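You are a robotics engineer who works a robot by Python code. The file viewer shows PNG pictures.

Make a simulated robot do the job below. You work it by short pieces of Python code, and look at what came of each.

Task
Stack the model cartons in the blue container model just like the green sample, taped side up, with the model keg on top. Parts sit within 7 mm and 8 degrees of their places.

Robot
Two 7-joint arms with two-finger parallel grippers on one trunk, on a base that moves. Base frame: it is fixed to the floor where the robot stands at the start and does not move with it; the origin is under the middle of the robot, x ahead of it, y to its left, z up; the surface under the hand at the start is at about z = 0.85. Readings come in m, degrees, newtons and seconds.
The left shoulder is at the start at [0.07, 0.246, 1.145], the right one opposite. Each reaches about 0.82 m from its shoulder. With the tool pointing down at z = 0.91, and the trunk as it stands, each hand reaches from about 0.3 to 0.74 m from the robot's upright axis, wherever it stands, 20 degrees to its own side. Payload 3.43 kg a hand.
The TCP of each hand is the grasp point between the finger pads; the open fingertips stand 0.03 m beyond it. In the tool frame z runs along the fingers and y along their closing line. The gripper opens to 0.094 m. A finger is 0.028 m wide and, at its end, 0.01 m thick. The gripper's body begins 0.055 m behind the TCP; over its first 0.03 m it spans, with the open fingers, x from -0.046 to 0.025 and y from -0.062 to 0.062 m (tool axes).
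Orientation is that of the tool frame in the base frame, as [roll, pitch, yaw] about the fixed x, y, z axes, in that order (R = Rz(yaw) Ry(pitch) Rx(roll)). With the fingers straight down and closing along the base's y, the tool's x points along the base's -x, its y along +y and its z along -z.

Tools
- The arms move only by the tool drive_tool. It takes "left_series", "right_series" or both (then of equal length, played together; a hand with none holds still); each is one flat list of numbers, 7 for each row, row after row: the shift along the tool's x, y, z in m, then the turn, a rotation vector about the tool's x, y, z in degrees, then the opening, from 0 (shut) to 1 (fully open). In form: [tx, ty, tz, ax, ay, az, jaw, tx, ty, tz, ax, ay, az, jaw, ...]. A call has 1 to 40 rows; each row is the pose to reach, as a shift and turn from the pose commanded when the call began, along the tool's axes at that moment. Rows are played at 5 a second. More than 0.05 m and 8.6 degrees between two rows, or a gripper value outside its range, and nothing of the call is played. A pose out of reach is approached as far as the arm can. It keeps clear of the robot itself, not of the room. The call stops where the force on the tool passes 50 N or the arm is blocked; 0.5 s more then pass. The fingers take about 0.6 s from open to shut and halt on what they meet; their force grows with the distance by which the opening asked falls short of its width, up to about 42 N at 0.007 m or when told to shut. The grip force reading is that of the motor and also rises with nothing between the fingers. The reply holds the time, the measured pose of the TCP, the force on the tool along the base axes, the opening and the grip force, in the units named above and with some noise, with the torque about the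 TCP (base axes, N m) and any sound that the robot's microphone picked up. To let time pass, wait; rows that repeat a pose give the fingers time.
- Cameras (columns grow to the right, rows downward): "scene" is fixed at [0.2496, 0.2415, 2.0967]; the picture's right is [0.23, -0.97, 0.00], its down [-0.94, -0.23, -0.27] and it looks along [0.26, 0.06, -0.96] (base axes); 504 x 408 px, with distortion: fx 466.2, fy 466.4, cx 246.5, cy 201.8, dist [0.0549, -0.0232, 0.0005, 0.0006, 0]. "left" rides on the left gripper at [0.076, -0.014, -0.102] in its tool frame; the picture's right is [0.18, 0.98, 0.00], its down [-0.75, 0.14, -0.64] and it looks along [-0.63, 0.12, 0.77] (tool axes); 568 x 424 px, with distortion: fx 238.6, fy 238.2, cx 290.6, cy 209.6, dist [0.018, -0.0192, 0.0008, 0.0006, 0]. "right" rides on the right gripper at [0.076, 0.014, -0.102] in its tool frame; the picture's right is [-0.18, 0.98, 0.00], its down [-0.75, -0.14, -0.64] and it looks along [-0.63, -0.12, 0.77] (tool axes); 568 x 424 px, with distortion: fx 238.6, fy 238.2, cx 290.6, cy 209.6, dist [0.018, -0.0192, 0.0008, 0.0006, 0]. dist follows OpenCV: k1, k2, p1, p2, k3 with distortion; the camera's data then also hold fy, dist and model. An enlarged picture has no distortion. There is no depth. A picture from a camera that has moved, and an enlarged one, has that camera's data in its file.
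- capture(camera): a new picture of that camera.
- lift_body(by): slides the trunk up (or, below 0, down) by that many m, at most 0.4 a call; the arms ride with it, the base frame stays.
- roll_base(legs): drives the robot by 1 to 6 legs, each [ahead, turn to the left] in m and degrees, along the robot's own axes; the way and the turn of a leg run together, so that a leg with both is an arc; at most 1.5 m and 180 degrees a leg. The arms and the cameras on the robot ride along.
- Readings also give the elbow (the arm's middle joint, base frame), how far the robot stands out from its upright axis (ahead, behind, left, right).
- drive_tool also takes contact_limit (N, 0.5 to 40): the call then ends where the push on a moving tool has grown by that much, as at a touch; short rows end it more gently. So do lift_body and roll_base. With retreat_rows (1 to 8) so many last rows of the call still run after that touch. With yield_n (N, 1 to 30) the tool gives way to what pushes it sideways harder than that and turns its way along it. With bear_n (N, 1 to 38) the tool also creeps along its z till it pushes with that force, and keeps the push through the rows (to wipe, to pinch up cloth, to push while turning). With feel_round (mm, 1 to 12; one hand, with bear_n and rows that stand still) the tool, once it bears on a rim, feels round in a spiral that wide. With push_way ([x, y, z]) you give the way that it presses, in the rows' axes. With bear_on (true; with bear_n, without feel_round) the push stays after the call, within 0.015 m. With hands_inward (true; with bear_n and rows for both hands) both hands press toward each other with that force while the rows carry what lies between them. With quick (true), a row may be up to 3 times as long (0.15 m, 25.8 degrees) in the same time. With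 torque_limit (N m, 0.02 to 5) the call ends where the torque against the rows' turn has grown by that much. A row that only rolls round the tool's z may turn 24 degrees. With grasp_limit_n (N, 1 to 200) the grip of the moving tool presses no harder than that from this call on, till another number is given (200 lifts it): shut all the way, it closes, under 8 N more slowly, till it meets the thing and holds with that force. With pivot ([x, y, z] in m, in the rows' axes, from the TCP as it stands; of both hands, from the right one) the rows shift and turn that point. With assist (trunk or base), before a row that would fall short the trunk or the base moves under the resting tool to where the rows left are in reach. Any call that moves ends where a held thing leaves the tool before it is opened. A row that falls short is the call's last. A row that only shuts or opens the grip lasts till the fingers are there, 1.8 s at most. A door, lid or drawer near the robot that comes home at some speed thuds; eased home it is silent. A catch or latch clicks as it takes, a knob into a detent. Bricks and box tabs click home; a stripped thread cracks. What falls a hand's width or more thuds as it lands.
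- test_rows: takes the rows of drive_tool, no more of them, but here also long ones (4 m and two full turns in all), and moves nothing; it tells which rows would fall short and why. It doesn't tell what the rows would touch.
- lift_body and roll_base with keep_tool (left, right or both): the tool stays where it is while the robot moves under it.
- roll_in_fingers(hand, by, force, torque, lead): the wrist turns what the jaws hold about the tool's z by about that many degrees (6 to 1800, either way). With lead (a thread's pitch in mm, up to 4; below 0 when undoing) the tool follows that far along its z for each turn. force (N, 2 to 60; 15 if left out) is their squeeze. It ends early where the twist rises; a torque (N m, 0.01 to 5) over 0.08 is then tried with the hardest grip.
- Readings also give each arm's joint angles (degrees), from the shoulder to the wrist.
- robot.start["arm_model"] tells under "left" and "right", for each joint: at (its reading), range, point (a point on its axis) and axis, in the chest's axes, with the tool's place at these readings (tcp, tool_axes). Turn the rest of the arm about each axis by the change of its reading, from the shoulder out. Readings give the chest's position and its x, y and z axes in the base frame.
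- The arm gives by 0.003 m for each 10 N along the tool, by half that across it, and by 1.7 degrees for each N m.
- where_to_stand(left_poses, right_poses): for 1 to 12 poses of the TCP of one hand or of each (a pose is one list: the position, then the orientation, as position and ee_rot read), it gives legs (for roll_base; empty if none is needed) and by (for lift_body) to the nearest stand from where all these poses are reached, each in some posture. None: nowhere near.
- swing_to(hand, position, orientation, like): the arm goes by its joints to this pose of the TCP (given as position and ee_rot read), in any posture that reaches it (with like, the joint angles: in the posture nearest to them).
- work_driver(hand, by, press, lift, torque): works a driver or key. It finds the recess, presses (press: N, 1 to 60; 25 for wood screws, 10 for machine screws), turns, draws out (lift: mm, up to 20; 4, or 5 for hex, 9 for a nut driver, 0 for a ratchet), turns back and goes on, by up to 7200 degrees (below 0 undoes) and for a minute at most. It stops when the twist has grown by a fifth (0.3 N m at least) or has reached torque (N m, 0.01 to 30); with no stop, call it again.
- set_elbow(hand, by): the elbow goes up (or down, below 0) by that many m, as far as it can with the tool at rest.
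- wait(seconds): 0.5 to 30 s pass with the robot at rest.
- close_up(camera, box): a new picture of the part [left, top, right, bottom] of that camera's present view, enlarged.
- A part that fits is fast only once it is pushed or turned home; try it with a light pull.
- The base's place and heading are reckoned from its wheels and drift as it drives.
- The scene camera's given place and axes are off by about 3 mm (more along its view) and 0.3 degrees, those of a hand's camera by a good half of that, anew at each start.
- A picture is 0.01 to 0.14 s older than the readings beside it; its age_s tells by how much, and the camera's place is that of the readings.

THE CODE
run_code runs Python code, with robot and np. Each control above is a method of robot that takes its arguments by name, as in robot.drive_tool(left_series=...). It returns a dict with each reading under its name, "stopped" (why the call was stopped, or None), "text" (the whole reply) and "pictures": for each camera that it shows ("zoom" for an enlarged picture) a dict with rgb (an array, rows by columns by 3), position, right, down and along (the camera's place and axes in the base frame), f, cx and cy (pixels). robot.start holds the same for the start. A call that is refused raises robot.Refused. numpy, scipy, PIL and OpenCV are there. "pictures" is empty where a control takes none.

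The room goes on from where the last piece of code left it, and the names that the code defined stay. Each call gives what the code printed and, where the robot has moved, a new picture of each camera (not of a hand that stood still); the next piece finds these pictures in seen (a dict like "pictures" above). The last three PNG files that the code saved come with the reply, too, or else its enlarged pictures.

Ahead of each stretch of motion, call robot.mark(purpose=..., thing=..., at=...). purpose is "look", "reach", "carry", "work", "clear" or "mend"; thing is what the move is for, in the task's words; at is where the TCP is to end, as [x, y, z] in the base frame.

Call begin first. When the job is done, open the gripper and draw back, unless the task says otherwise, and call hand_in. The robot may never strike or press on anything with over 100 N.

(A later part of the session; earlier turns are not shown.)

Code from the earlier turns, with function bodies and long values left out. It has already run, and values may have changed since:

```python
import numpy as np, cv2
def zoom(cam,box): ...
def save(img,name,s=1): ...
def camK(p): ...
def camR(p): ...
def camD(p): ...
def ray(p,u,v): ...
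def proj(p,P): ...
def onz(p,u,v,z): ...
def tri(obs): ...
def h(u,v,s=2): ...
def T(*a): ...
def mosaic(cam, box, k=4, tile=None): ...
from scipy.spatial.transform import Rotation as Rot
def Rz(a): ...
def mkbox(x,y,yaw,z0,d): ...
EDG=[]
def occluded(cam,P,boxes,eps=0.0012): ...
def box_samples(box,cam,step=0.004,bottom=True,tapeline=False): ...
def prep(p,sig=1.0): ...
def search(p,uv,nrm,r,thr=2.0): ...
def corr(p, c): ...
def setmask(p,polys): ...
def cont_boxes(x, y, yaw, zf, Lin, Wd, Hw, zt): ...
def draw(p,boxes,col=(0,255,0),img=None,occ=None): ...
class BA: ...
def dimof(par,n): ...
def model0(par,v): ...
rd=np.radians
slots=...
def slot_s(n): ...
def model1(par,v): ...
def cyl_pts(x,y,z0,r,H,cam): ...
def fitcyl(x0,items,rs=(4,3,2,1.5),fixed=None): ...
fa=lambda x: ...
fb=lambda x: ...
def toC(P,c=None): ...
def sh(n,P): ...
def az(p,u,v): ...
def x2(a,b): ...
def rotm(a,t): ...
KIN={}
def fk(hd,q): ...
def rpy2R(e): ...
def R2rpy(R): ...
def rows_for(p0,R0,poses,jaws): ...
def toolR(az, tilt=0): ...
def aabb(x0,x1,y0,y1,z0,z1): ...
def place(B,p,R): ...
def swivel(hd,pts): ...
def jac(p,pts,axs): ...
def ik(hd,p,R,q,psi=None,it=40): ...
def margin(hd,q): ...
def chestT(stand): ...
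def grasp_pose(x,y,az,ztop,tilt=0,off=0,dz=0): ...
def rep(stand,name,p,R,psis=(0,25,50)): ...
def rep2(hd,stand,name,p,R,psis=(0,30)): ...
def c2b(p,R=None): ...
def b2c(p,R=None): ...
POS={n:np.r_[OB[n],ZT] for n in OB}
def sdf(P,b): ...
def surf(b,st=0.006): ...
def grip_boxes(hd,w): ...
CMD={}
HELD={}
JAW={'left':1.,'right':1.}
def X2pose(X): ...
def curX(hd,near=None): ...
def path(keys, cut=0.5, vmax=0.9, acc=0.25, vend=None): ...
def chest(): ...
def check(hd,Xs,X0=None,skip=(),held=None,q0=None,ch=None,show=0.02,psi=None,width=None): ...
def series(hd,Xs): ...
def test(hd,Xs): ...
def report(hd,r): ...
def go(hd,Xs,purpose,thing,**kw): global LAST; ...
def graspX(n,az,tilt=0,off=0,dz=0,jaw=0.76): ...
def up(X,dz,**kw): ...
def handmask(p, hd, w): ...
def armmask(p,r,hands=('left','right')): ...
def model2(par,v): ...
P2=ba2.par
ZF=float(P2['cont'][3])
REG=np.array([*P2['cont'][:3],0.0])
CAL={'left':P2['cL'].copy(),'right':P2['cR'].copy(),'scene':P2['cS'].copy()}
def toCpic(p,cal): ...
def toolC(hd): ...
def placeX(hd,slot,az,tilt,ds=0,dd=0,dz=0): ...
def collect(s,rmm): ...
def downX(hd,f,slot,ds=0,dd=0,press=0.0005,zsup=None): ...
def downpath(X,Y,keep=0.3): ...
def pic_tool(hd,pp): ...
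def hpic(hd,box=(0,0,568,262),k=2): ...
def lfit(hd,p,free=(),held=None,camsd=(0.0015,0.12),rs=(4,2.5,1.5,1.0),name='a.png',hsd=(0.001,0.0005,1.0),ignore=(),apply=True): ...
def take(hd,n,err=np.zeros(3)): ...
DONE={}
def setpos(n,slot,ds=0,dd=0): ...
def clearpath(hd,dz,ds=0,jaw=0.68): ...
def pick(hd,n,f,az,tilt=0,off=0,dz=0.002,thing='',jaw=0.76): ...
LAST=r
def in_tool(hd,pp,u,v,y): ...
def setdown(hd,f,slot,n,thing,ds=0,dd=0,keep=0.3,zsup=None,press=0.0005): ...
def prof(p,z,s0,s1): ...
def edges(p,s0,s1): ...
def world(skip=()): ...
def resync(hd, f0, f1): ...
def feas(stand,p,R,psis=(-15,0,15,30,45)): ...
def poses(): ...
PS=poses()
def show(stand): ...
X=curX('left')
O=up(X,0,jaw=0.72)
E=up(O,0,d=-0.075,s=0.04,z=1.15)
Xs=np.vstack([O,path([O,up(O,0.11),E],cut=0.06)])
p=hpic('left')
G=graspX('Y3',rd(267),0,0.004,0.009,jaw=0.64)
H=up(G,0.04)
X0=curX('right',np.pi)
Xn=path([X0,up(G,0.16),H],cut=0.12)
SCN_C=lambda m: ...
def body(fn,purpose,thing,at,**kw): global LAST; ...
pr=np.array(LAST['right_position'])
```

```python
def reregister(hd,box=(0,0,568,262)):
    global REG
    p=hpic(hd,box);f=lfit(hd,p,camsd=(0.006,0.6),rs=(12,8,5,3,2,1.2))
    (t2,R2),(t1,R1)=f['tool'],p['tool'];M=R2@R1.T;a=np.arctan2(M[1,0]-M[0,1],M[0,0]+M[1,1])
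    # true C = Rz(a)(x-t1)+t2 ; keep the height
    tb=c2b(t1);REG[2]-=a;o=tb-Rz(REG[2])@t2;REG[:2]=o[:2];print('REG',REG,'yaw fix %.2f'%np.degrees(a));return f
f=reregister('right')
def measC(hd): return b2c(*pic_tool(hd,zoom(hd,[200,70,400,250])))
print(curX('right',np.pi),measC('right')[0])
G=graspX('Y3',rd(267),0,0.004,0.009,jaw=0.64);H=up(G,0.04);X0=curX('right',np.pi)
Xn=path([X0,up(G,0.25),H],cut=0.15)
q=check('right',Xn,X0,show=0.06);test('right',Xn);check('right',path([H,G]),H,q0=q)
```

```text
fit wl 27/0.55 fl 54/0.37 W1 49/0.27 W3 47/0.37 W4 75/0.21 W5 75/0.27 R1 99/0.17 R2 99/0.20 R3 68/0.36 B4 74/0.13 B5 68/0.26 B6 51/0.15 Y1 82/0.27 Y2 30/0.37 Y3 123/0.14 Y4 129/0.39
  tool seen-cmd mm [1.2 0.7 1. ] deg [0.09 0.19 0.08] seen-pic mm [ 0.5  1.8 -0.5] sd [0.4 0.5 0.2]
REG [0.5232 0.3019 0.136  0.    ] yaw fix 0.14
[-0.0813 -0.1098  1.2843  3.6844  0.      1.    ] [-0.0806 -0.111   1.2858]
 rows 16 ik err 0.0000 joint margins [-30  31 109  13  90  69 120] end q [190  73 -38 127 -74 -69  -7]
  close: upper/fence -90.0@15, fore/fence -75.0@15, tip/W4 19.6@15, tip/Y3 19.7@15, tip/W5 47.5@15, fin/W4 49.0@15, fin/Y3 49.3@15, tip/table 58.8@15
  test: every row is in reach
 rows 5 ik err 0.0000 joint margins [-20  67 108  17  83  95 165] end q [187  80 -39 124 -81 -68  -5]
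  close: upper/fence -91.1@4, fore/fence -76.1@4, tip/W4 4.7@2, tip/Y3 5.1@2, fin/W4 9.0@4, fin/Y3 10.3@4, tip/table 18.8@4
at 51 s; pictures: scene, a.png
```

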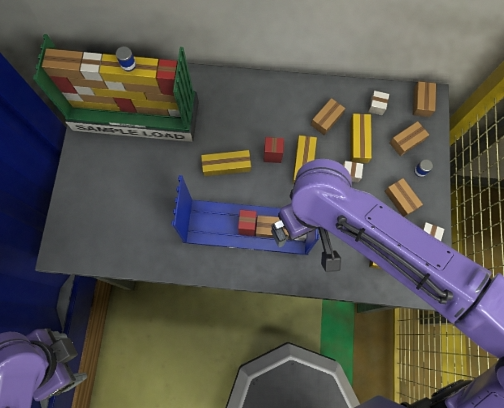

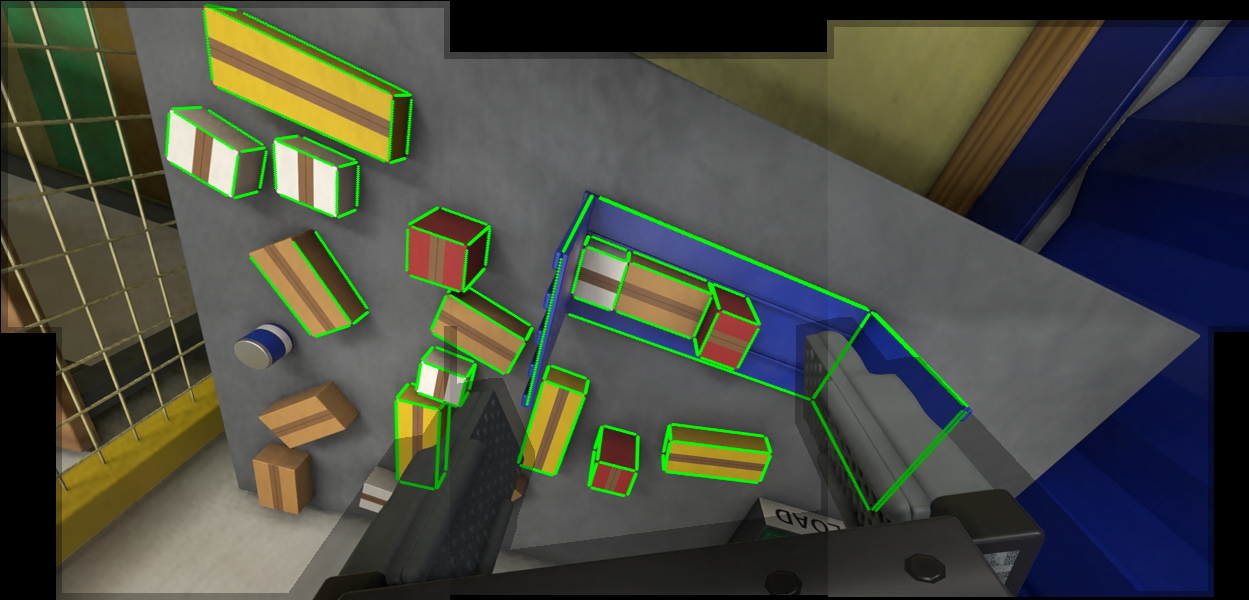

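```python
def ik(hd,p,R,q,psi=None,it=40,lim=True):
    q=np.array(q,float);rng=KIN[hd]['rng'].copy()
    for i in range(it):
        pp,RR,pts,axs=fk(hd,q)
        e=np.r_[p-pp,Rot.from_matrix(R@RR.T).as_rotvec()];J=jac(pp,pts,axs)
        w=np.array([1,1,1,.3,.3,.3]);e=e*w;J=J*w[:,None]
        if psi is not None:
            s0=swivel(hd,pts);g=np.zeros(7)
            for j in range(4):
                dp=pts.copy()
                for k in(3,5):
                    if k>j: dp[k]=pts[k]+1e-5*np.cross(axs[j],pts[k]-pts[j])
                g[j]=(swivel(hd,dp)-s0)/1e-5
            J=np.vstack([J,g*.1]);e=np.r_[e,(psi-s0)*.1]
        if np.linalg.norm(e)<2e-5: break
        fixed={}
        for _ in range(4):
            Jf=J.copy();ef=e.copy()
            for j,dv in fixed.items(): ef-=J[:,j]*dv;Jf[:,j]=0
            dq=Jf.T@np.linalg.solve(Jf@Jf.T+1e-4*np.eye(len(e)),ef)
            for j,dv in fixed.items(): dq[j]=dv
            if psi is not None or not lim: break
            qn=q+np.degrees(dq);bad=[j for j in range(7) if j not in fixed and not rng[j,0]-1e-6<=qn[j]<=rng[j,1]+1e-6]
            if not bad: break
            for j in bad: fixed[j]=np.radians(np.clip(qn[j],*rng[j])-q[j])
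        m=np.abs(dq).max()
        if m>.4: dq*=.4/m
        q+=np.degrees(dq);q[3]=max(q[3],11)
    return q,np.linalg.norm(e)
def posture(hd,X,psi,q0=None):
    c,Rc=chest();pb,Rb=c2b(*X2pose(X));q=np.array(LAST[hd+'_joint angles'] if q0 is None else q0,float)
    return ik(hd,Rc.T@(pb-c),Rc.T@Rb,q,rd(psi),it=80)
def check_swing(hd,q1,skip=(),held=None,width=None,show=0.06):
    W=world(skip);c,Rc=chest();q0=np.array(LAST[hd+'_joint angles']);best={}
    for t in np.linspace(0,1,25):
        p,R,pts,_=fk(hd,q0+(q1-q0)*t);p,R=b2c(c+Rc@p,Rc@R);pts=np.array([b2c(c+Rc@x) for x in pts])
        parts={k:(p+surf(b,0.008)@R.T,0) for k,b in grip_boxes(hd,width or LAST[hd+'_width']).items()}
        if held is not None: parts['held']=(p+surf(held,.008)@R.T,0)
        parts['fore']=(np.linspace(pts[5],pts[3],14),0.05);parts['upper']=(np.linspace(pts[3],pts[1],8),0.065)
        for n,b in W.items():
            for k,(Pp,r) in parts.items():
                dmin=sdf(Pp,b).min()-r;key=(k.rstrip('-1'),n)
                if dmin<best.get(key,(9,))[0]: best[key]=(dmin,t)
    print('  close:',', '.join('%s/%s %.1f@%.2f'%(*k,v[0]*1e3,v[1]) for k,v in sorted(best.items(),key=lambda x:x[1][0]) if v[0]<show))
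q=check('right',Xn,X0,show=0.06)
H=up(G,0.06)
for ps in(0,10,20):
    q1,e=posture('right',H,ps);print(ps,q1.round(),e);check_swing('right',q1)
    check('right',path([H,G]),H,q0=q1,show=0.005)
```

```text
rows 16 ik err 0.0056 joint margins [  0   0 114  13  99   0 120] end q [ 165  147   22  127  -65 -164   23]
  close: upper/fence -92.1@9, fore/fence -77.1@9, tip/W4 19.6@15, tip/Y3 19.7@15, tip/W5 47.5@15, fin/W4 49.0@15, fin/Y3 49.3@15, tip/table 58.8@15
0 [150.  17. -26. 128.   5. -21. -82.] 5.38276932217137e-06
  close: tip/wr 11.9@0.50, fin/wr 33.0@0.54, tip/W4 39.0@1.00, tip/Y3 44.8@1.00, tip/R2 47.1@0.83, tip/W5 53.0@1.00
 rows 6 ik err 0.0000 joint margins [ 20  40 121  16 159 143  88] end q [138  22 -23 124   3 -11 -84]
  close: tip/W4 4.7@3
10 [154.  25. -25. 128. -24. -23. -56.] 2.7347103580241844e-06
  close: tip/wr 33.0@0.46, tip/W4 39.0@1.00, tip/Y3 44.8@1.00, fin/wr 51.6@0.50, tip/W5 53.0@1.00
 rows 6 ik err 0.0000 joint margins [ 16  48 122  16 137 141 115] end q [140  27 -21 124 -27 -13 -57]
  close: tip/W4 4.7@3
20 [159.  34. -24. 128. -43. -29. -38.] 1.5863551082519347e-06
  close: tip/W4 39.0@1.00, tip/Y3 44.8@1.00, tip/W5 53.0@1.00, tip/wr 53.9@0.46, upper/fence 55.5@1.00
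 rows 6 ik err 0.0000 joint margins [ 11  57 123  16 114 135 134] end q [143  34 -20 124 -50 -18 -35]
  close: tip/W4 4.7@3
at 51 s; pictures: none, as the robot has not moved
```

```python
def swing(hd,X,q1,purpose,thing):
    global LAST
    pb,Rb=c2b(*X2pose(X));robot.mark(purpose=purpose,thing=thing,at=[round(float(x),4) for x in pb])
    r=robot.swing_to(hand=hd,position=[float(x) for x in pb],orientation=[float(x) for x in R2rpy(Rb)],like=[float(x) for x in q1]);LAST=r
    CMD[hd]=(pb,Rb);report(hd,r);return r
q1,e=posture('right',H,18)
r=swing('right',H,q1,'reach','yellow model carton')
p=hpic('right');f=lfit('right',p,free=['Y3'],camsd=(0.003,0.2),rs=(6,4,2.5,1.5,1))
```

```text
t 53.7 stopped: None | at C [-0.0554 -0.4044  0.9573] err mm [-0.6 -0.6 -1.2] deg [0.2  0.09 0.11]
  F [-0.8, -1.0, -0.1] T [0.0, -0.03, 0.05] w 0.094 grip 0.0 q [157.9, 32.2, -24.4, 128.1, -38.9, -27.7, -42.0] elbow C [-0.187 -0.482  1.445] chest z 1.2351 swivel 18
fit W3 6/0.35 W4 109/0.25 W5 102/0.13 R2 26/0.20 B3 18/0.08 B5 102/0.15 Y2 43/0.13 Y3 162/0.08
  tool seen-cmd mm [-3.2 -0.4 -0.5] deg [-0.05  0.21 -0.03] seen-pic mm [-3.6  0.1 -0.9] sd [0.2 0.3 0.2]
   Y3 moved mm [-0.1  0.1] deg -0.0 now [-0.0548 -0.3997] 87.2 sd [0.1 0.1]
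at 54 s; pictures: scene, right, a.png
```

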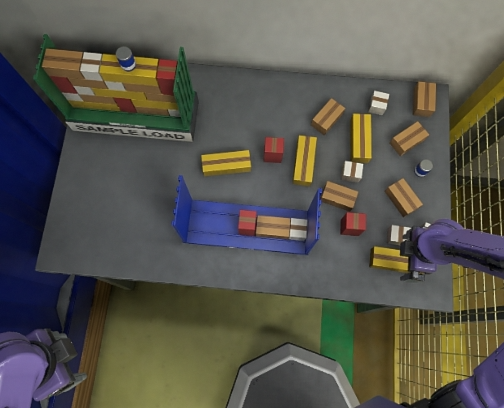

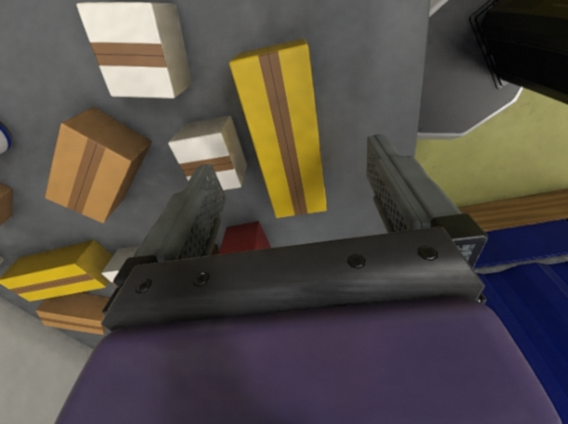

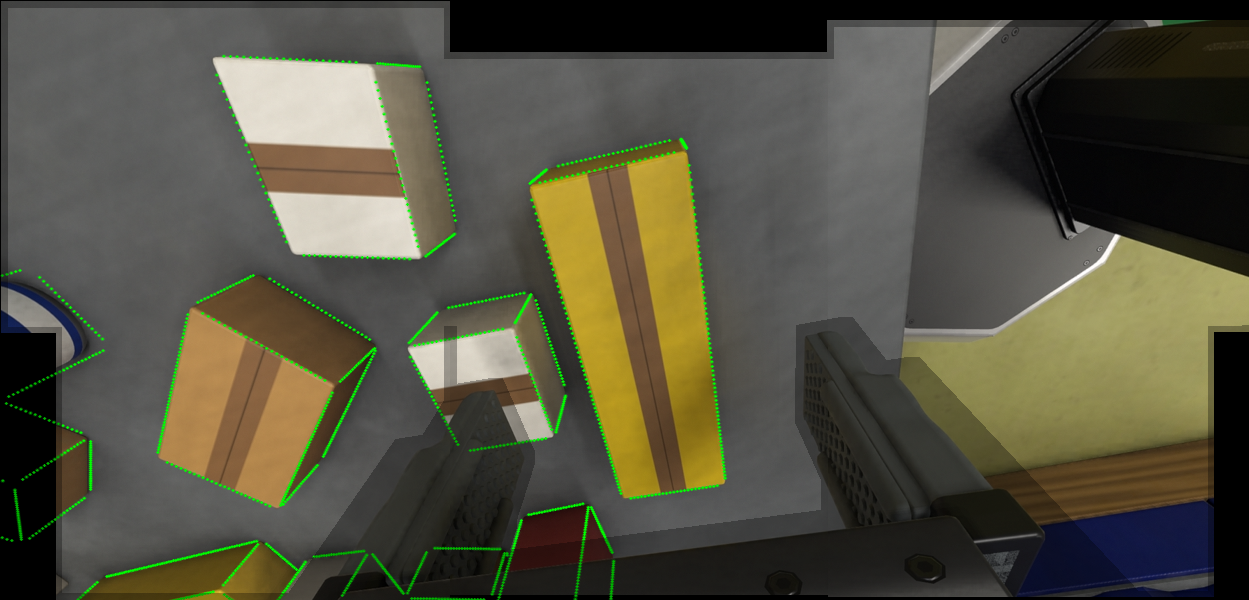

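```python
zl=zoom('right',[165,150,245,260]);zr=zoom('right',[345,120,445,240])
for zz,nm,s_ in((zl,'a.png',-1),(zr,'b.png',1)):
    pt,Rt=pic_tool('right',zz);cc=corr(zz,CAL['right']);im=cv2.resize(zz['rgb'],None,fx=2,fy=2,interpolation=cv2.INTER_CUBIC)
    im=(255*(im/255.)**0.6).astype(np.uint8)
    pts=np.array([[.014,s_*.047,-.03],[.014,s_*.047,.028],[-.014,s_*.047,.028],[-.014,s_*.047,-.03]])
    uv=proj(cc,pt+pts@Rt.T)*2+.5;cv2.polylines(im,[uv.astype(np.int32)],False,(0,255,0),1,cv2.LINE_AA);save(im,nm)
zs=zoom('scene',[365,215,455,290]);cs=SCN_C(zs);pc,Rc=b2c(*CMD['right'])
im=cv2.resize(zs['rgb'],None,fx=2,fy=2,interpolation=cv2.INTER_CUBIC)
for k,b in place(grip_boxes('right',0.094),pc,Rc).items():
    if k[:3]=='tip':
        for a,c,_,_ in EDG:
            uv=proj(cs,np.array([b[0]+b[1]@(a*b[2]),b[0]+b[1]@(c*b[2])]))*2+.5;cv2.polylines(im,[uv.astype(np.int32)],False,(0,255,0),1,cv2.LINE_AA)
save(im,'c.png')
```

```text
at 54 s; pictures: a.png, b.png, c.png
```

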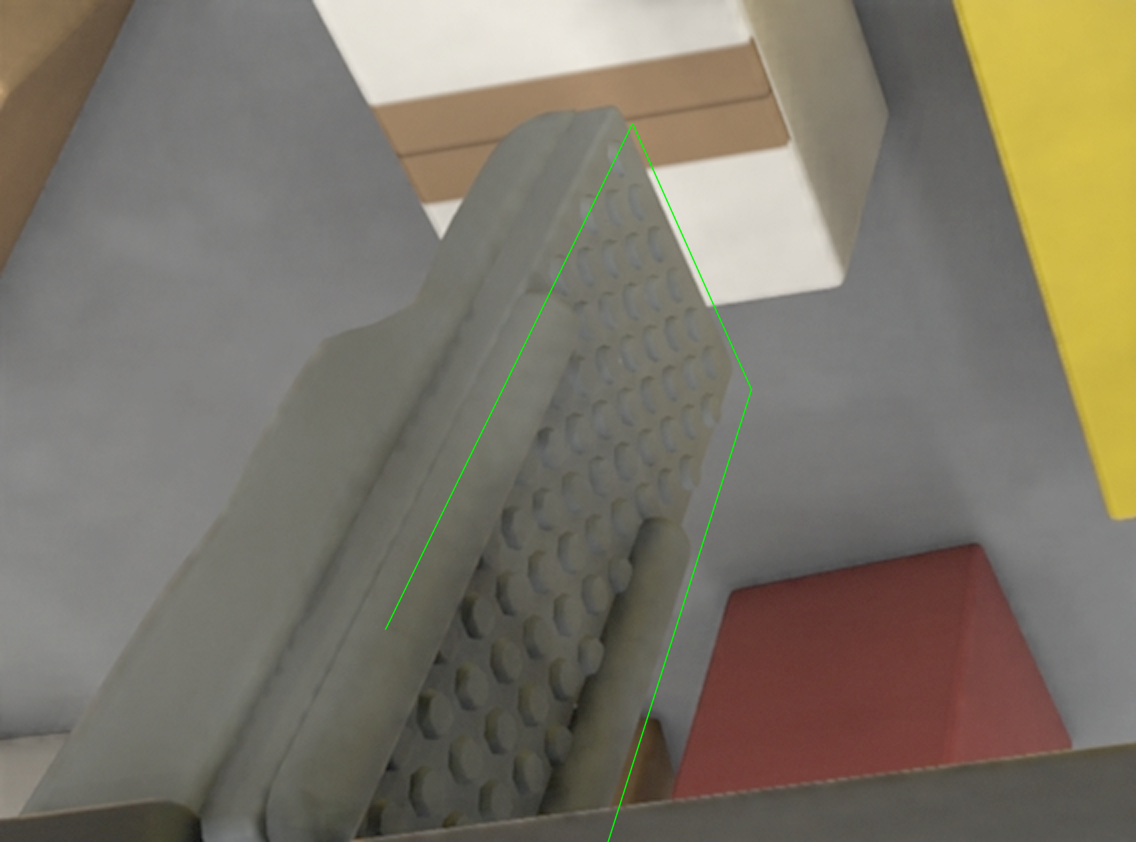

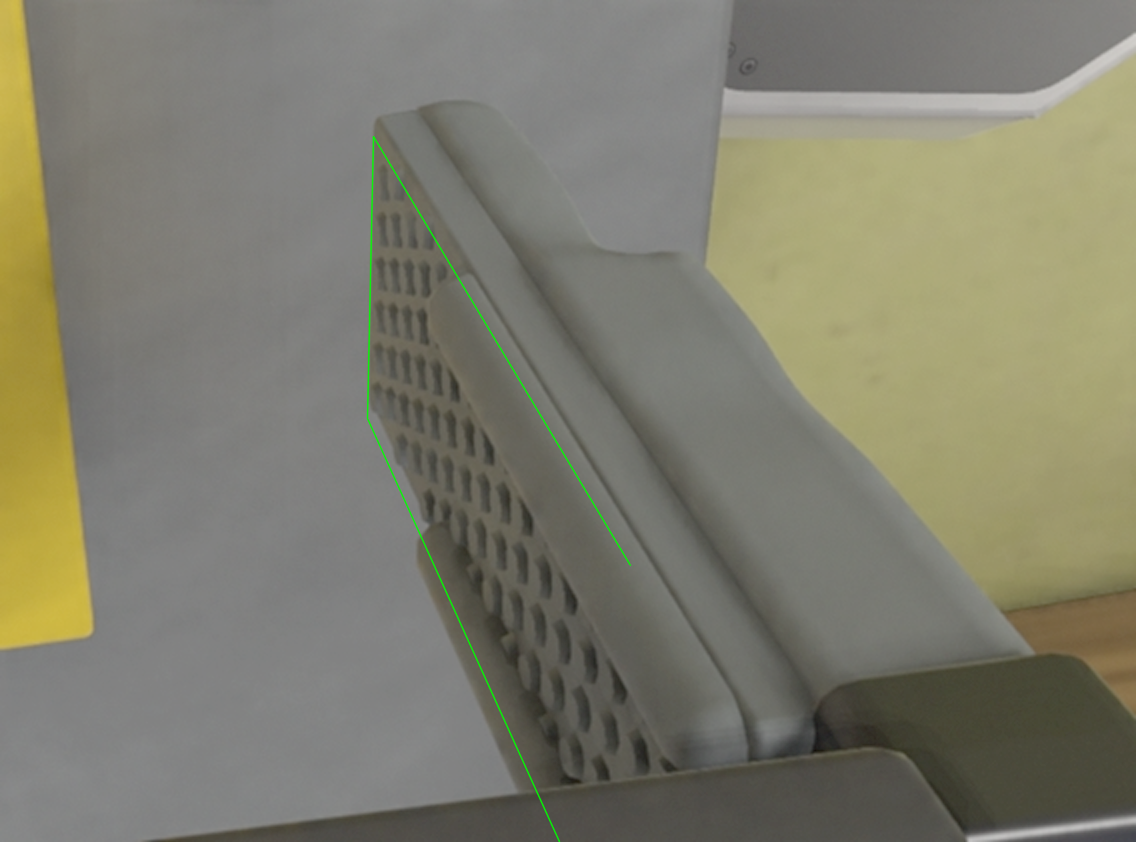

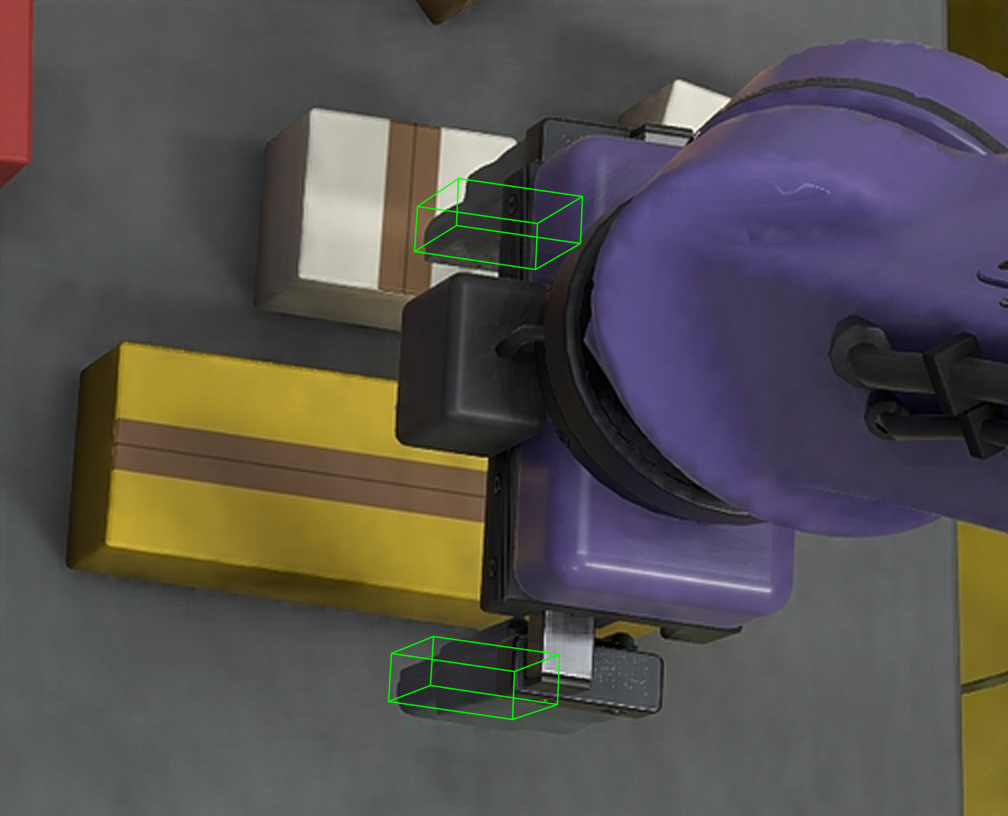

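```python
def pick(hd,n,f,az,tilt=0,off=0,dz=0.009,thing='',jaw=0.76,vmax=0.35,**kw):
    G=graspX(n,az,tilt,off,dz,jaw);G[:3]-=f['err'];X0=curX(hd,G[3]);G[3]+=2*np.pi*np.round((X0[3]-G[3])/2/np.pi);X0[5]=jaw
    Xs=path([X0,up(G,(X0[2]-G[2])*0.75),G],cut=0.01,vmax=vmax,acc=0.12);Xs=np.vstack([Xs,G,up(G,0,jaw=0)])
    r=go(hd,Xs,'reach',thing,grasp_limit_n=20,**kw);take(hd,n,f['err']);return r
r=pick('right','Y3',f,rd(267),off=0.003,thing='yellow model carton',jaw=0.64,vmax=0.22)
p=hpic('right');f=lfit('right',p,held='Y3',free=['W4'],hsd=(0.002,0.0005,0.5),camsd=(0.003,0.2))
```

```text
t 56.8 stopped: stopped in row 10 (right hand): the force on the tool passed its limit at 74 N (the readings are from after the stop); the commanded pose is now the measured one | at C [-0.0533 -0.4022  0.9168] err mm [-1.7  0.1 17.7] deg [-0.35 -2.89 -0.15]
  F [-1.3, 0.4, 5.9] T [0.0, -0.17, 0.0] w 0.0507 grip 0.0 q [145.8, 28.2, -22.1, 126.6, -44.7, -13.7, -39.9] elbow C [-0.157 -0.448  1.426] chest z 1.2343 swivel 9
  extra {'left_mean force': [-0.17, -0.1, 0.22], 'right_mean force': [-9.17, -3.46, 41.94], "right joints allow a turn about the tool's z of": [310.0, -160.0], 'stops so far': '1, the hardest at 74 N', 'stopped in row 10 (right hand)': 'the force on the tool passed its limit at 74 N (the readings are from after the stop); the commanded pose is now the measured one'}
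fit W4 36/0.19 W5 102/0.12 B5 102/0.13 Y2 26/0.18 held 67/0.19
  tool seen-cmd mm [-3.6 -0.1 18.3] deg [-0.26 -2.57 -0.1 ] seen-pic mm [-3.3 -0.5 -1.9] sd [0.4 0.4 0.4]
   W4 moved mm [-2.9  1.7] deg -0.7 now [ 0.0098 -0.4011] -3.7 sd [0.3 0.3]
   held delta mm [ 2.1  1.3 -0.2] deg [-0.38  0.72 -0.19] | centre [-0.0526 -0.4017] underside 0.8685 yaw -93.10 up [-2.24 -0.48]
at 57 s; hardest force stop 74 N; pictures: scene, right, a.png
```

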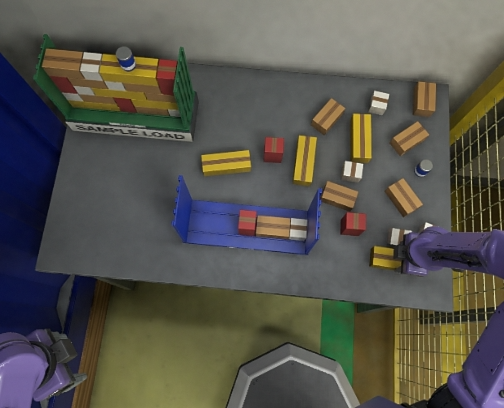

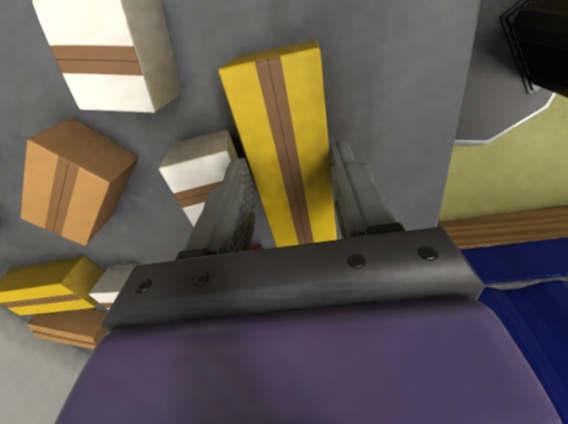

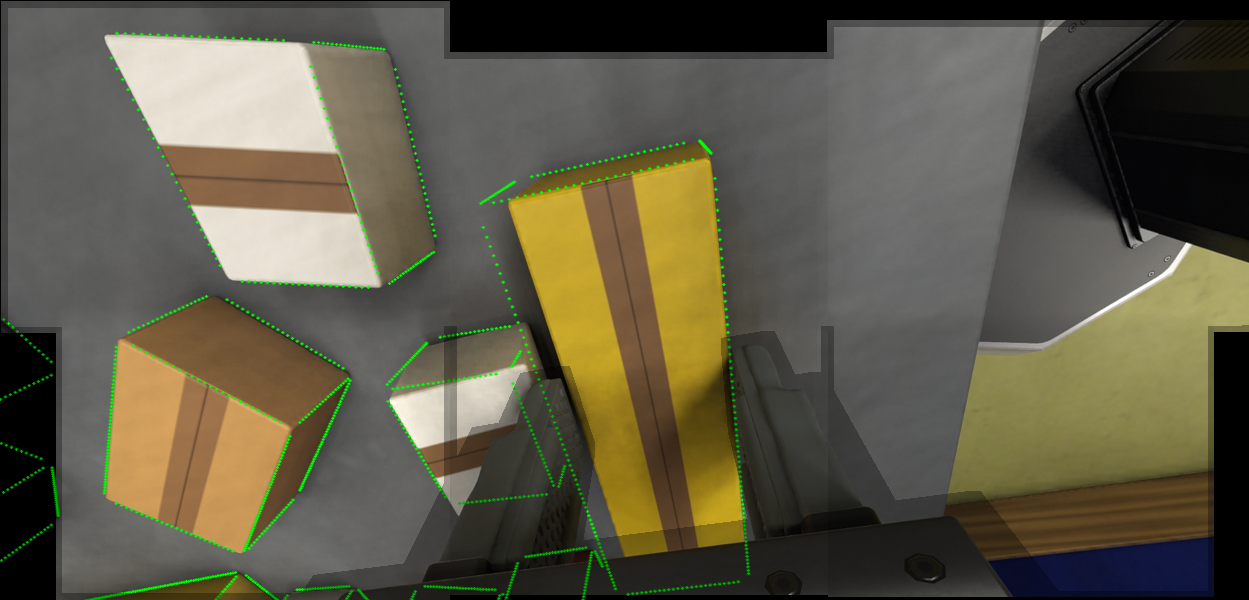

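```python
HELD.pop('right',None)
POS['W4'][:3]=[0.0128,-0.4029,rd(-3.0)]
CMD['right']=(np.array(LAST['right_position']),rpy2R(LAST['right_ee_rot']));JAW['right']=0.54
f=lfit('right',p,free=['Y3'],ignore=['W4'],camsd=(0.003,0.2))
z=zoom('right',[140,100,400,270]);save((255*(z['rgb']/255.)**0.7).astype(np.uint8),'b.png',2)
zs=zoom('scene',[365,215,455,290]);save(zs['rgb'],'c.png',2)
pt,Rt=f['tool']
for s_ in(-1,1): print('tip inner/outer',pt+Rt@[0,s_*.0253,.028],pt+Rt@[0,s_*.0353,.028])
print(LAST['text'])
```

```text
fit W5 102/0.11 B5 101/0.13 Y2 26/0.16 Y3 106/0.16
  tool seen-cmd mm [-1.9 -0.2  0.2] deg [0.01 0.23 0.05] seen-pic mm [-3.3 -0.5 -2.3] sd [0.4 0.3 0.3]
   Y3 moved mm [ 1.1 -0.1] deg -0.2 now [-0.0536 -0.3998] 87.0 sd [0.2 0.2]
tip inner/outer [-0.0287 -0.4039  0.8902] [-0.0188 -0.4044  0.8907]
tip inner/outer [-0.0792 -0.4013  0.8879] [-0.0892 -0.4008  0.8874]
time_s: 56.8
left_position: [0.1355, 0.5386, 1.2388]
left_ee_rot: [-179.9, 0.5, 136.4]
left_force: [0.5, -0.2, 0.6]
left_mean force: [-0.17, -0.1, 0.22]
left_ft_torque: [0.01, -0.02, -0.01]
left_width: 0.067
left_finger_force: 0.0
left_joint angles: [169.2, 50.9, 23.9, 104.8, -16.1, -107.0, -22.0]
left_elbow: [-0.1878, 0.4434, 1.42]
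right_position: [0.5249, -0.1038, 0.9168]
right_ee_rot: [-177.1, -0.2, -85.2]
right_force: [-1.3, 0.4, 5.9]
right_mean force: [-9.17, -3.46, 41.94]
right_ft_torque: [0.0, -0.17, 0.0]
right_width: 0.0507
right_finger_force: 0.0
right_joint angles: [145.8, 28.2, -22.1, 126.6, -44.7, -13.7, -39.9]
right_elbow: [0.4281, -0.1632, 1.4261]
right joints allow a turn about the tool's z of: [310.0, -160.0]
trunk travel left (down, up): [-0.815, 0.025]
robot x, y, heading: [0.0004, 0.0023, 38.9]
stands out: [0.501, 0.272, 0.543, 0.488]
chest position: [0.0004, 0.0003, 1.2343]
chest axes: [[0.7786, 0.6276, 0.0002], [-0.6276, 0.7786, -0.0002], [-0.0003, 0.0, 1.0]]
stops so far: 1, the hardest at 74 N
stopped in row 10 (right hand): the force on the tool passed its limit at 74 N (the readings are from after the stop); the commanded pose is now the measured one
at 57 s; pictures: a.png, b.png, c.png
```

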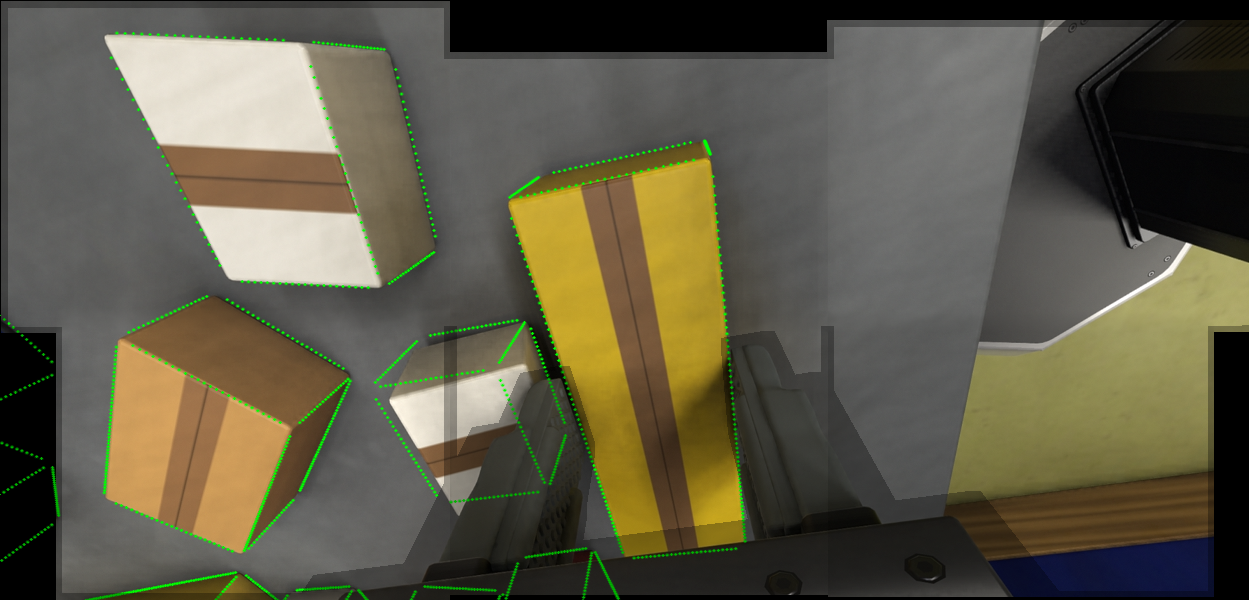

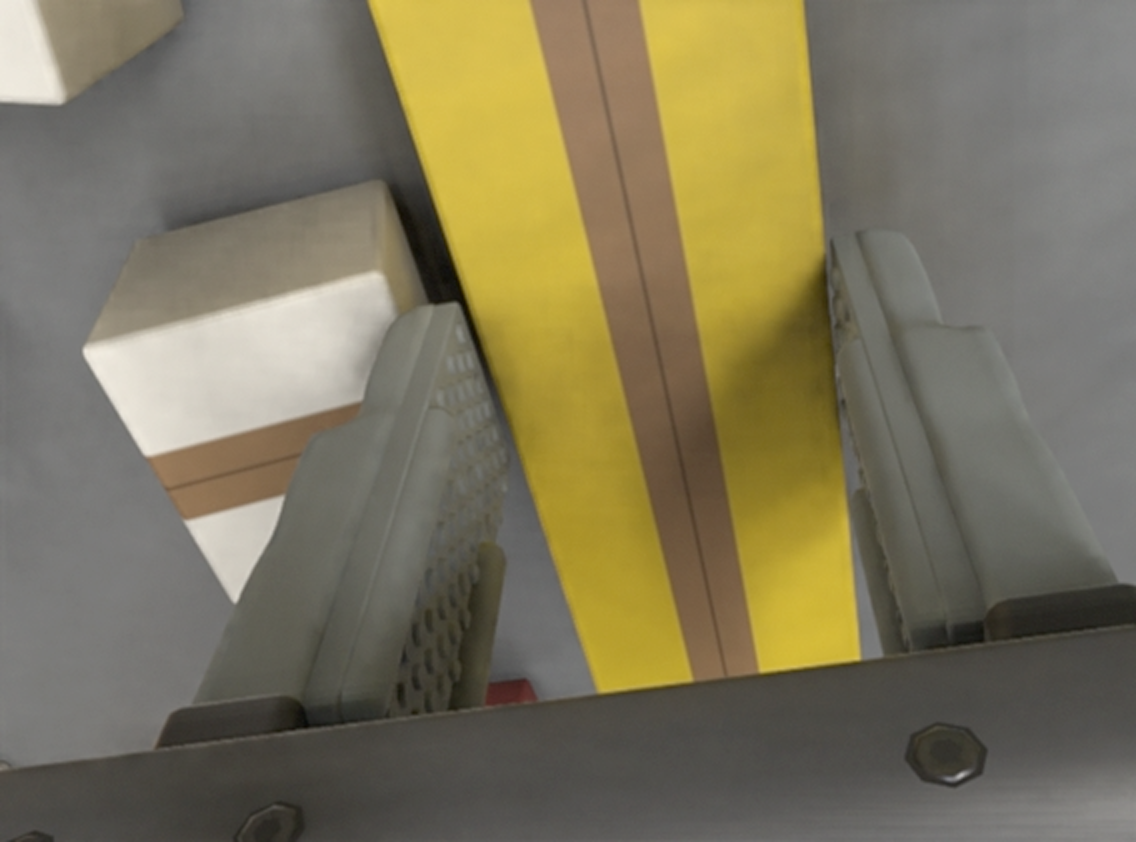

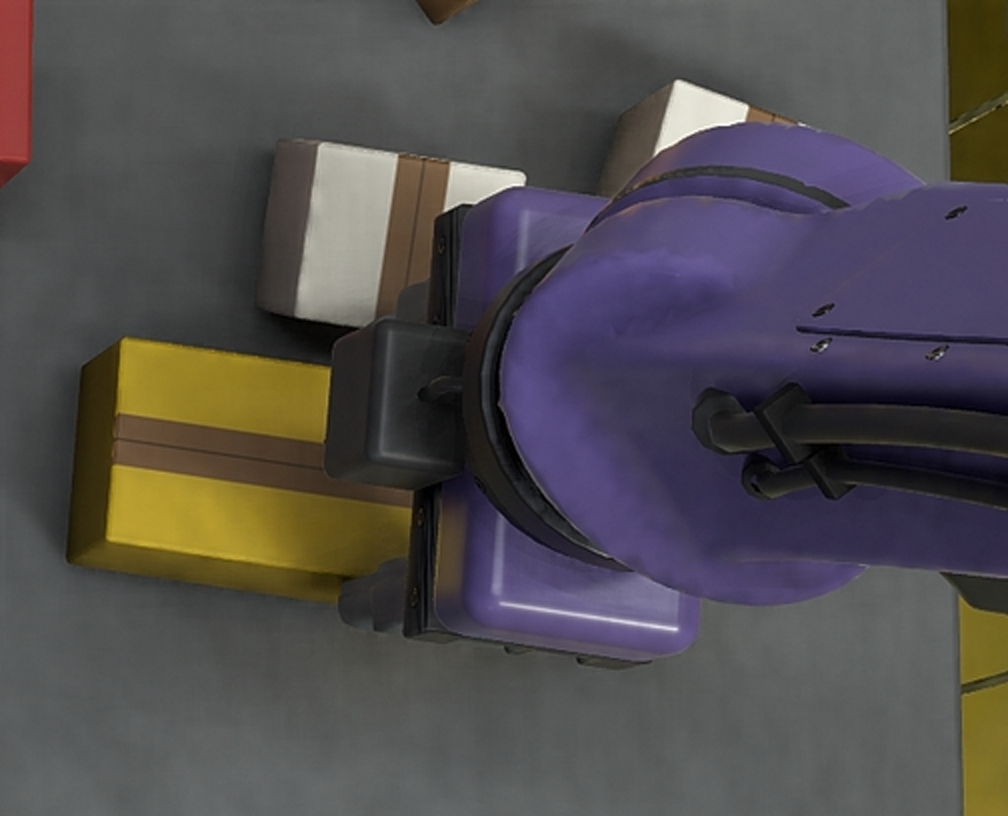

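```python
pc,Rc=b2c(*CMD['right']);X=np.r_[pc+[0.0005,0,0.014],rd(267.2),0,0.62];p1,R1_=X2pose(X)
rv=Rot.from_matrix(R1_@Rc.T).as_rotvec();ps=[(pc+(p1-pc)*a,Rot.from_rotvec(rv*b).as_matrix()@Rc) for a,b in((.25,.1),(.6,.45),(.9,.85),(1,1),(1,1))]
robot.mark(purpose='mend',thing='yellow model carton',at=[float(x) for x in c2b(p1)])
r=robot.drive_tool(right_series=rows_for(*CMD['right'],[c2b(*q) for q in ps],[.54,.54,.54,.62,.62]));LAST=r;CMD['right']=c2b(p1,R1_);JAW['right']=.62;report('right',r)
p=hpic('right');f=lfit('right',p,free=['Y3','W4'],camsd=(0.003,0.2))
z=zoom('right',[140,100,400,270]);save((255*(z['rgb']/255.)**0.7).astype(np.uint8),'b.png',2)
```

```text
t 58.0 stopped: None | at C [-0.0527 -0.4021  0.9311] err mm [0.1 0.1 0.3] deg [-0.08  0.4   0.01]
  F [0.7, 1.3, 0.4] T [0.01, 0.0, -0.01] w 0.0589 grip 0.1 q [150.5, 32.6, -22.1, 125.6, -40.9, -23.3, -41.4] elbow C [-0.166 -0.472  1.426] chest z 1.235 swivel 15
  extra {"right joints allow a turn about the tool's z of": [300.0, -160.0], 'stops so far': '1, the hardest at 74 N'}
fit W4 68/0.20 W5 102/0.14 R2 3/0.43 B5 102/0.13 Y2 16/0.14 Y3 145/0.09
  tool seen-cmd mm [-2.5 -0.8 -0.7] deg [-0.15  0.54 -0.15] seen-pic mm [-3.8  0.5 -1. ] sd [0.4 0.4 0.3]
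   Y3 moved mm [-0.1 -0. ] deg 0.0 now [-0.0538 -0.3998] 87.0 sd [0.2 0.2]
   W4 moved mm [-1.6  0.3] deg -1.0 now [ 0.0112 -0.4026] -4.0 sd [0.3 0.2]
at 58 s; pictures: scene, right, a.png, b.png
```

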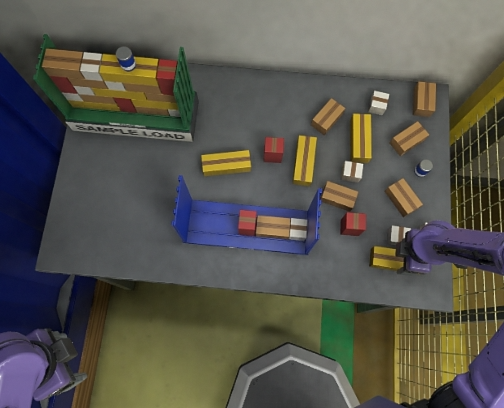

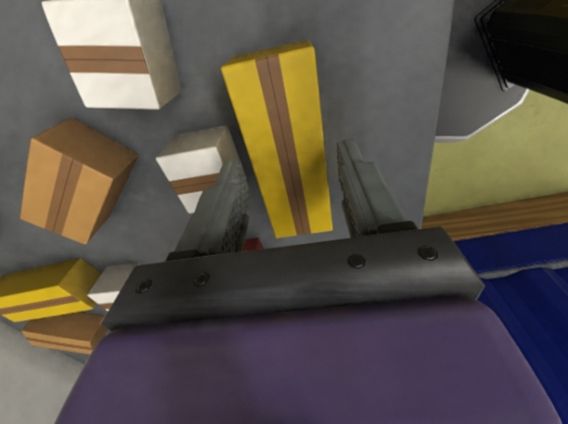

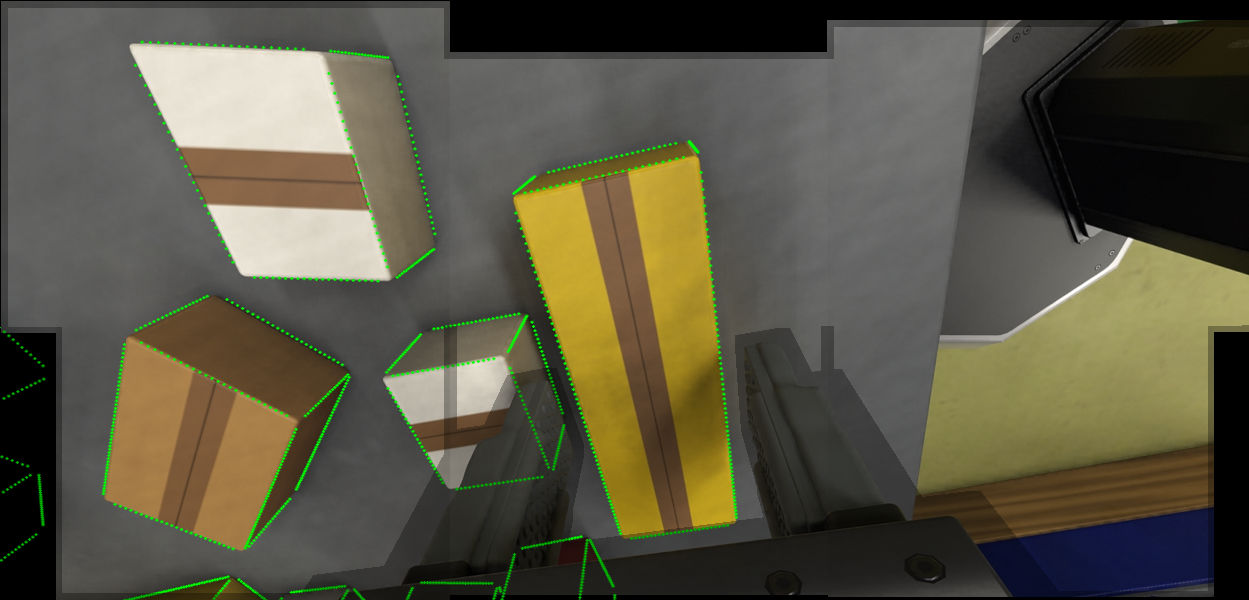

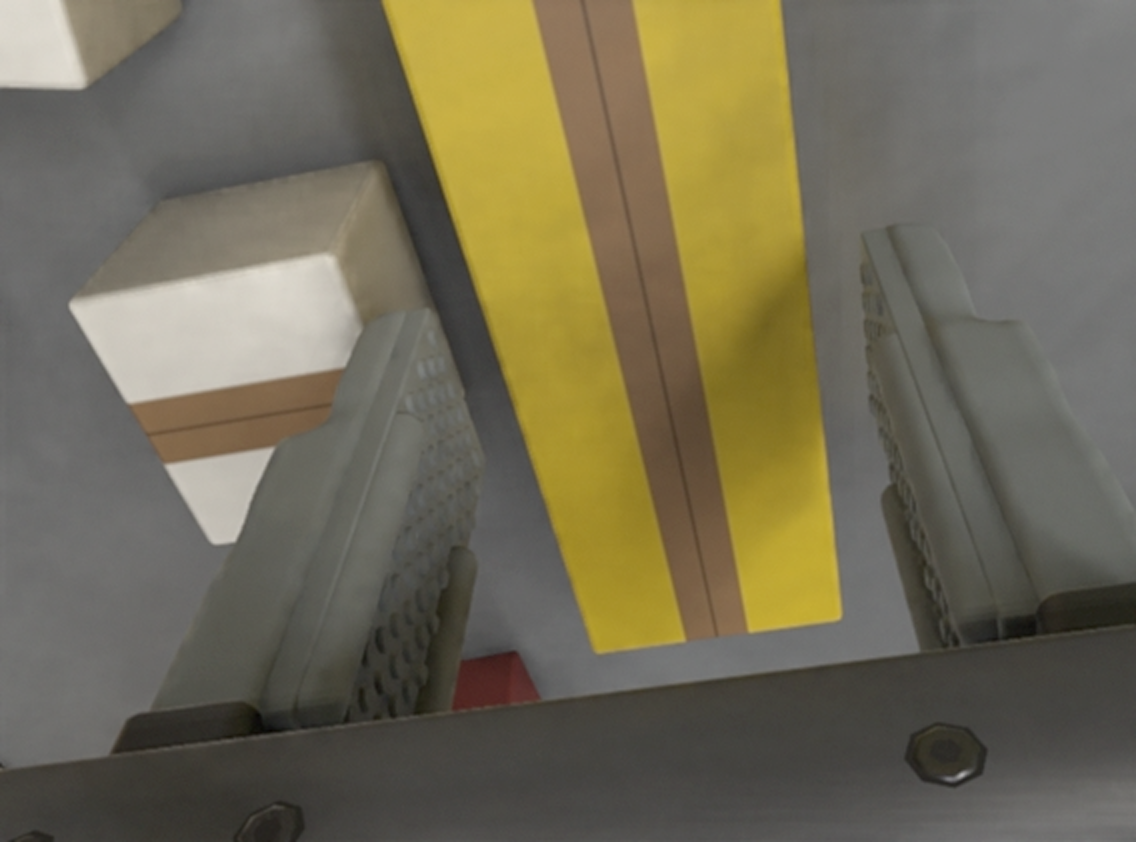

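```python
pb,Rb=CMD['right'];CMD['right']=(pb,Rot.from_rotvec(Rz(REG[2])@[0,rd(0.35),0]).as_matrix()@Rb)
G=graspX('Y3',rd(267),0,0.003,0.009,0.62);G[:3]-=f['err'];G[0]-=0.0005;X0=curX('right',G[3])
Xs=path([X0,up(G,0.026),G],cut=0.004,vmax=0.1,acc=0.06);Xs=np.vstack([Xs,G,up(G,0,jaw=0)])
r=go('right',Xs,'reach','yellow model carton',contact_limit=5,grasp_limit_n=20)
if r['stopped'] is None:
    take('right','Y3',f['err']);p=hpic('right');f=lfit('right',p,held='Y3',hsd=(0.002,0.0005,0.5),camsd=(0.003,0.2))
```

```text
t 61.0 stopped: None | at C [-0.0519 -0.4022  0.8979] err mm [-0.  -0.2 -1.3] deg [-0.09  0.2   0.19]
  F [-0.2, -0.2, 0.3] T [0.06, 0.01, 0.02] w 0.0495 grip 16.0 q [142.5, 32.6, -19.9, 122.8, -43.2, -17.8, -41.0] elbow C [-0.142 -0.455  1.41 ] chest z 1.235 swivel 12
  extra {'left_mean force': [-0.15, 0.05, -0.13], 'right_mean force': [-0.24, -0.25, 0.1], "right joints allow a turn about the tool's z of": [310.0, -160.0], 'stops so far': '1, the hardest at 74 N'}
fit W4 69/0.23 W5 99/0.13 B5 127/0.17 held 84/0.15
  tool seen-cmd mm [-2.5 -0.7  0.2] deg [-0.06  0.52  0.02] seen-pic mm [-2.8 -0.2 -1.7] sd [0.3 0.4 0.3]
   held delta mm [ 0.1  0.3 -0.1] deg [0.24 0.37 0.07] | centre [-0.0542 -0.3998] underside 0.8505 yaw -92.90 up [ 0.26 -0.29]
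at 61 s; pictures: scene, right, a.png
```

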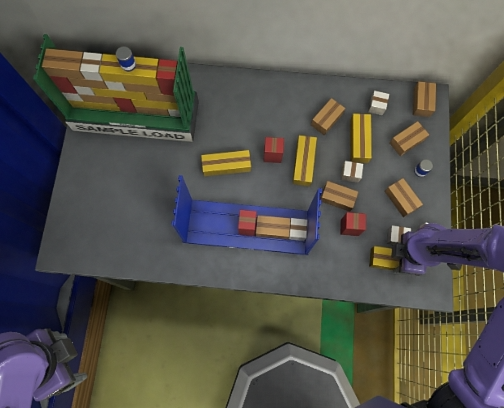

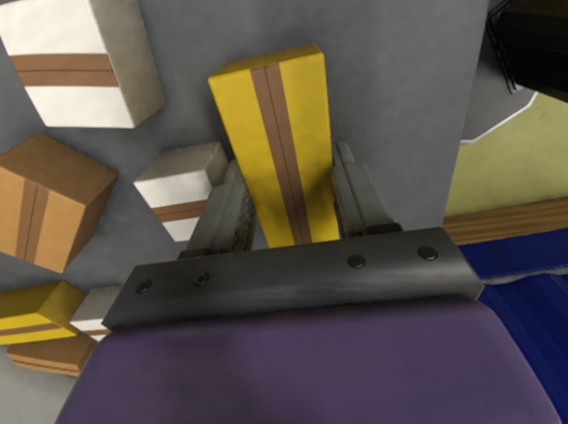

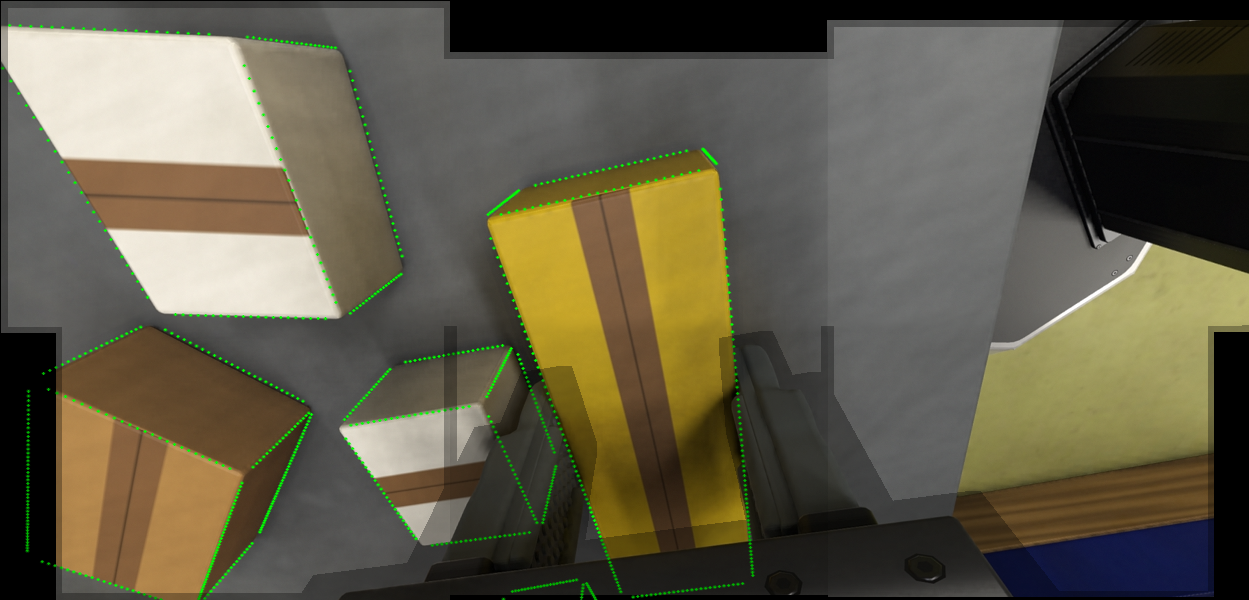

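```python
X0=curX('right',rd(267))
E=np.r_[-0.089,0.02,1.15,rd(270),0,0]
Xs=path([X0,up(X0,0.075),np.r_[0.03,-0.33,1.18,rd(268),0,0],np.r_[-0.02,-0.13,1.16,rd(270),0,0],E],cut=[0.035,0.08,0.1])
q=check('right',Xs,X0,skip=['Y3'],held=HELD['right'],width=0.05,show=0.08);test('right',Xs)
```

```text
rows 20 ik err 0.0000 joint margins [  0   8 124  17 121  87 125] end q [147 -15  20  79  22 -77 -13]
  close: held/table 0.0@0, tip/W4 5.3@0, fin/W4 9.7@0, held/W4 15.7@2, tip/table 19.5@0, held/R2 34.7@4, held/W5 35.5@2, held/wr 41.0@14, fin/W5 42.7@0, tip/W5 46.4@0, fin/table 49.5@0, upper/fence 54.3@6, tip/wr 64.3@13, body/W4 64.7@0, fore/fence 69.3@6, lump/R2 70.1@0, body/W5 71.1@0, lump/W4 71.1@0, held/wl 76.9@19
  test: every row is in reach
at 61 s; pictures: scene
```

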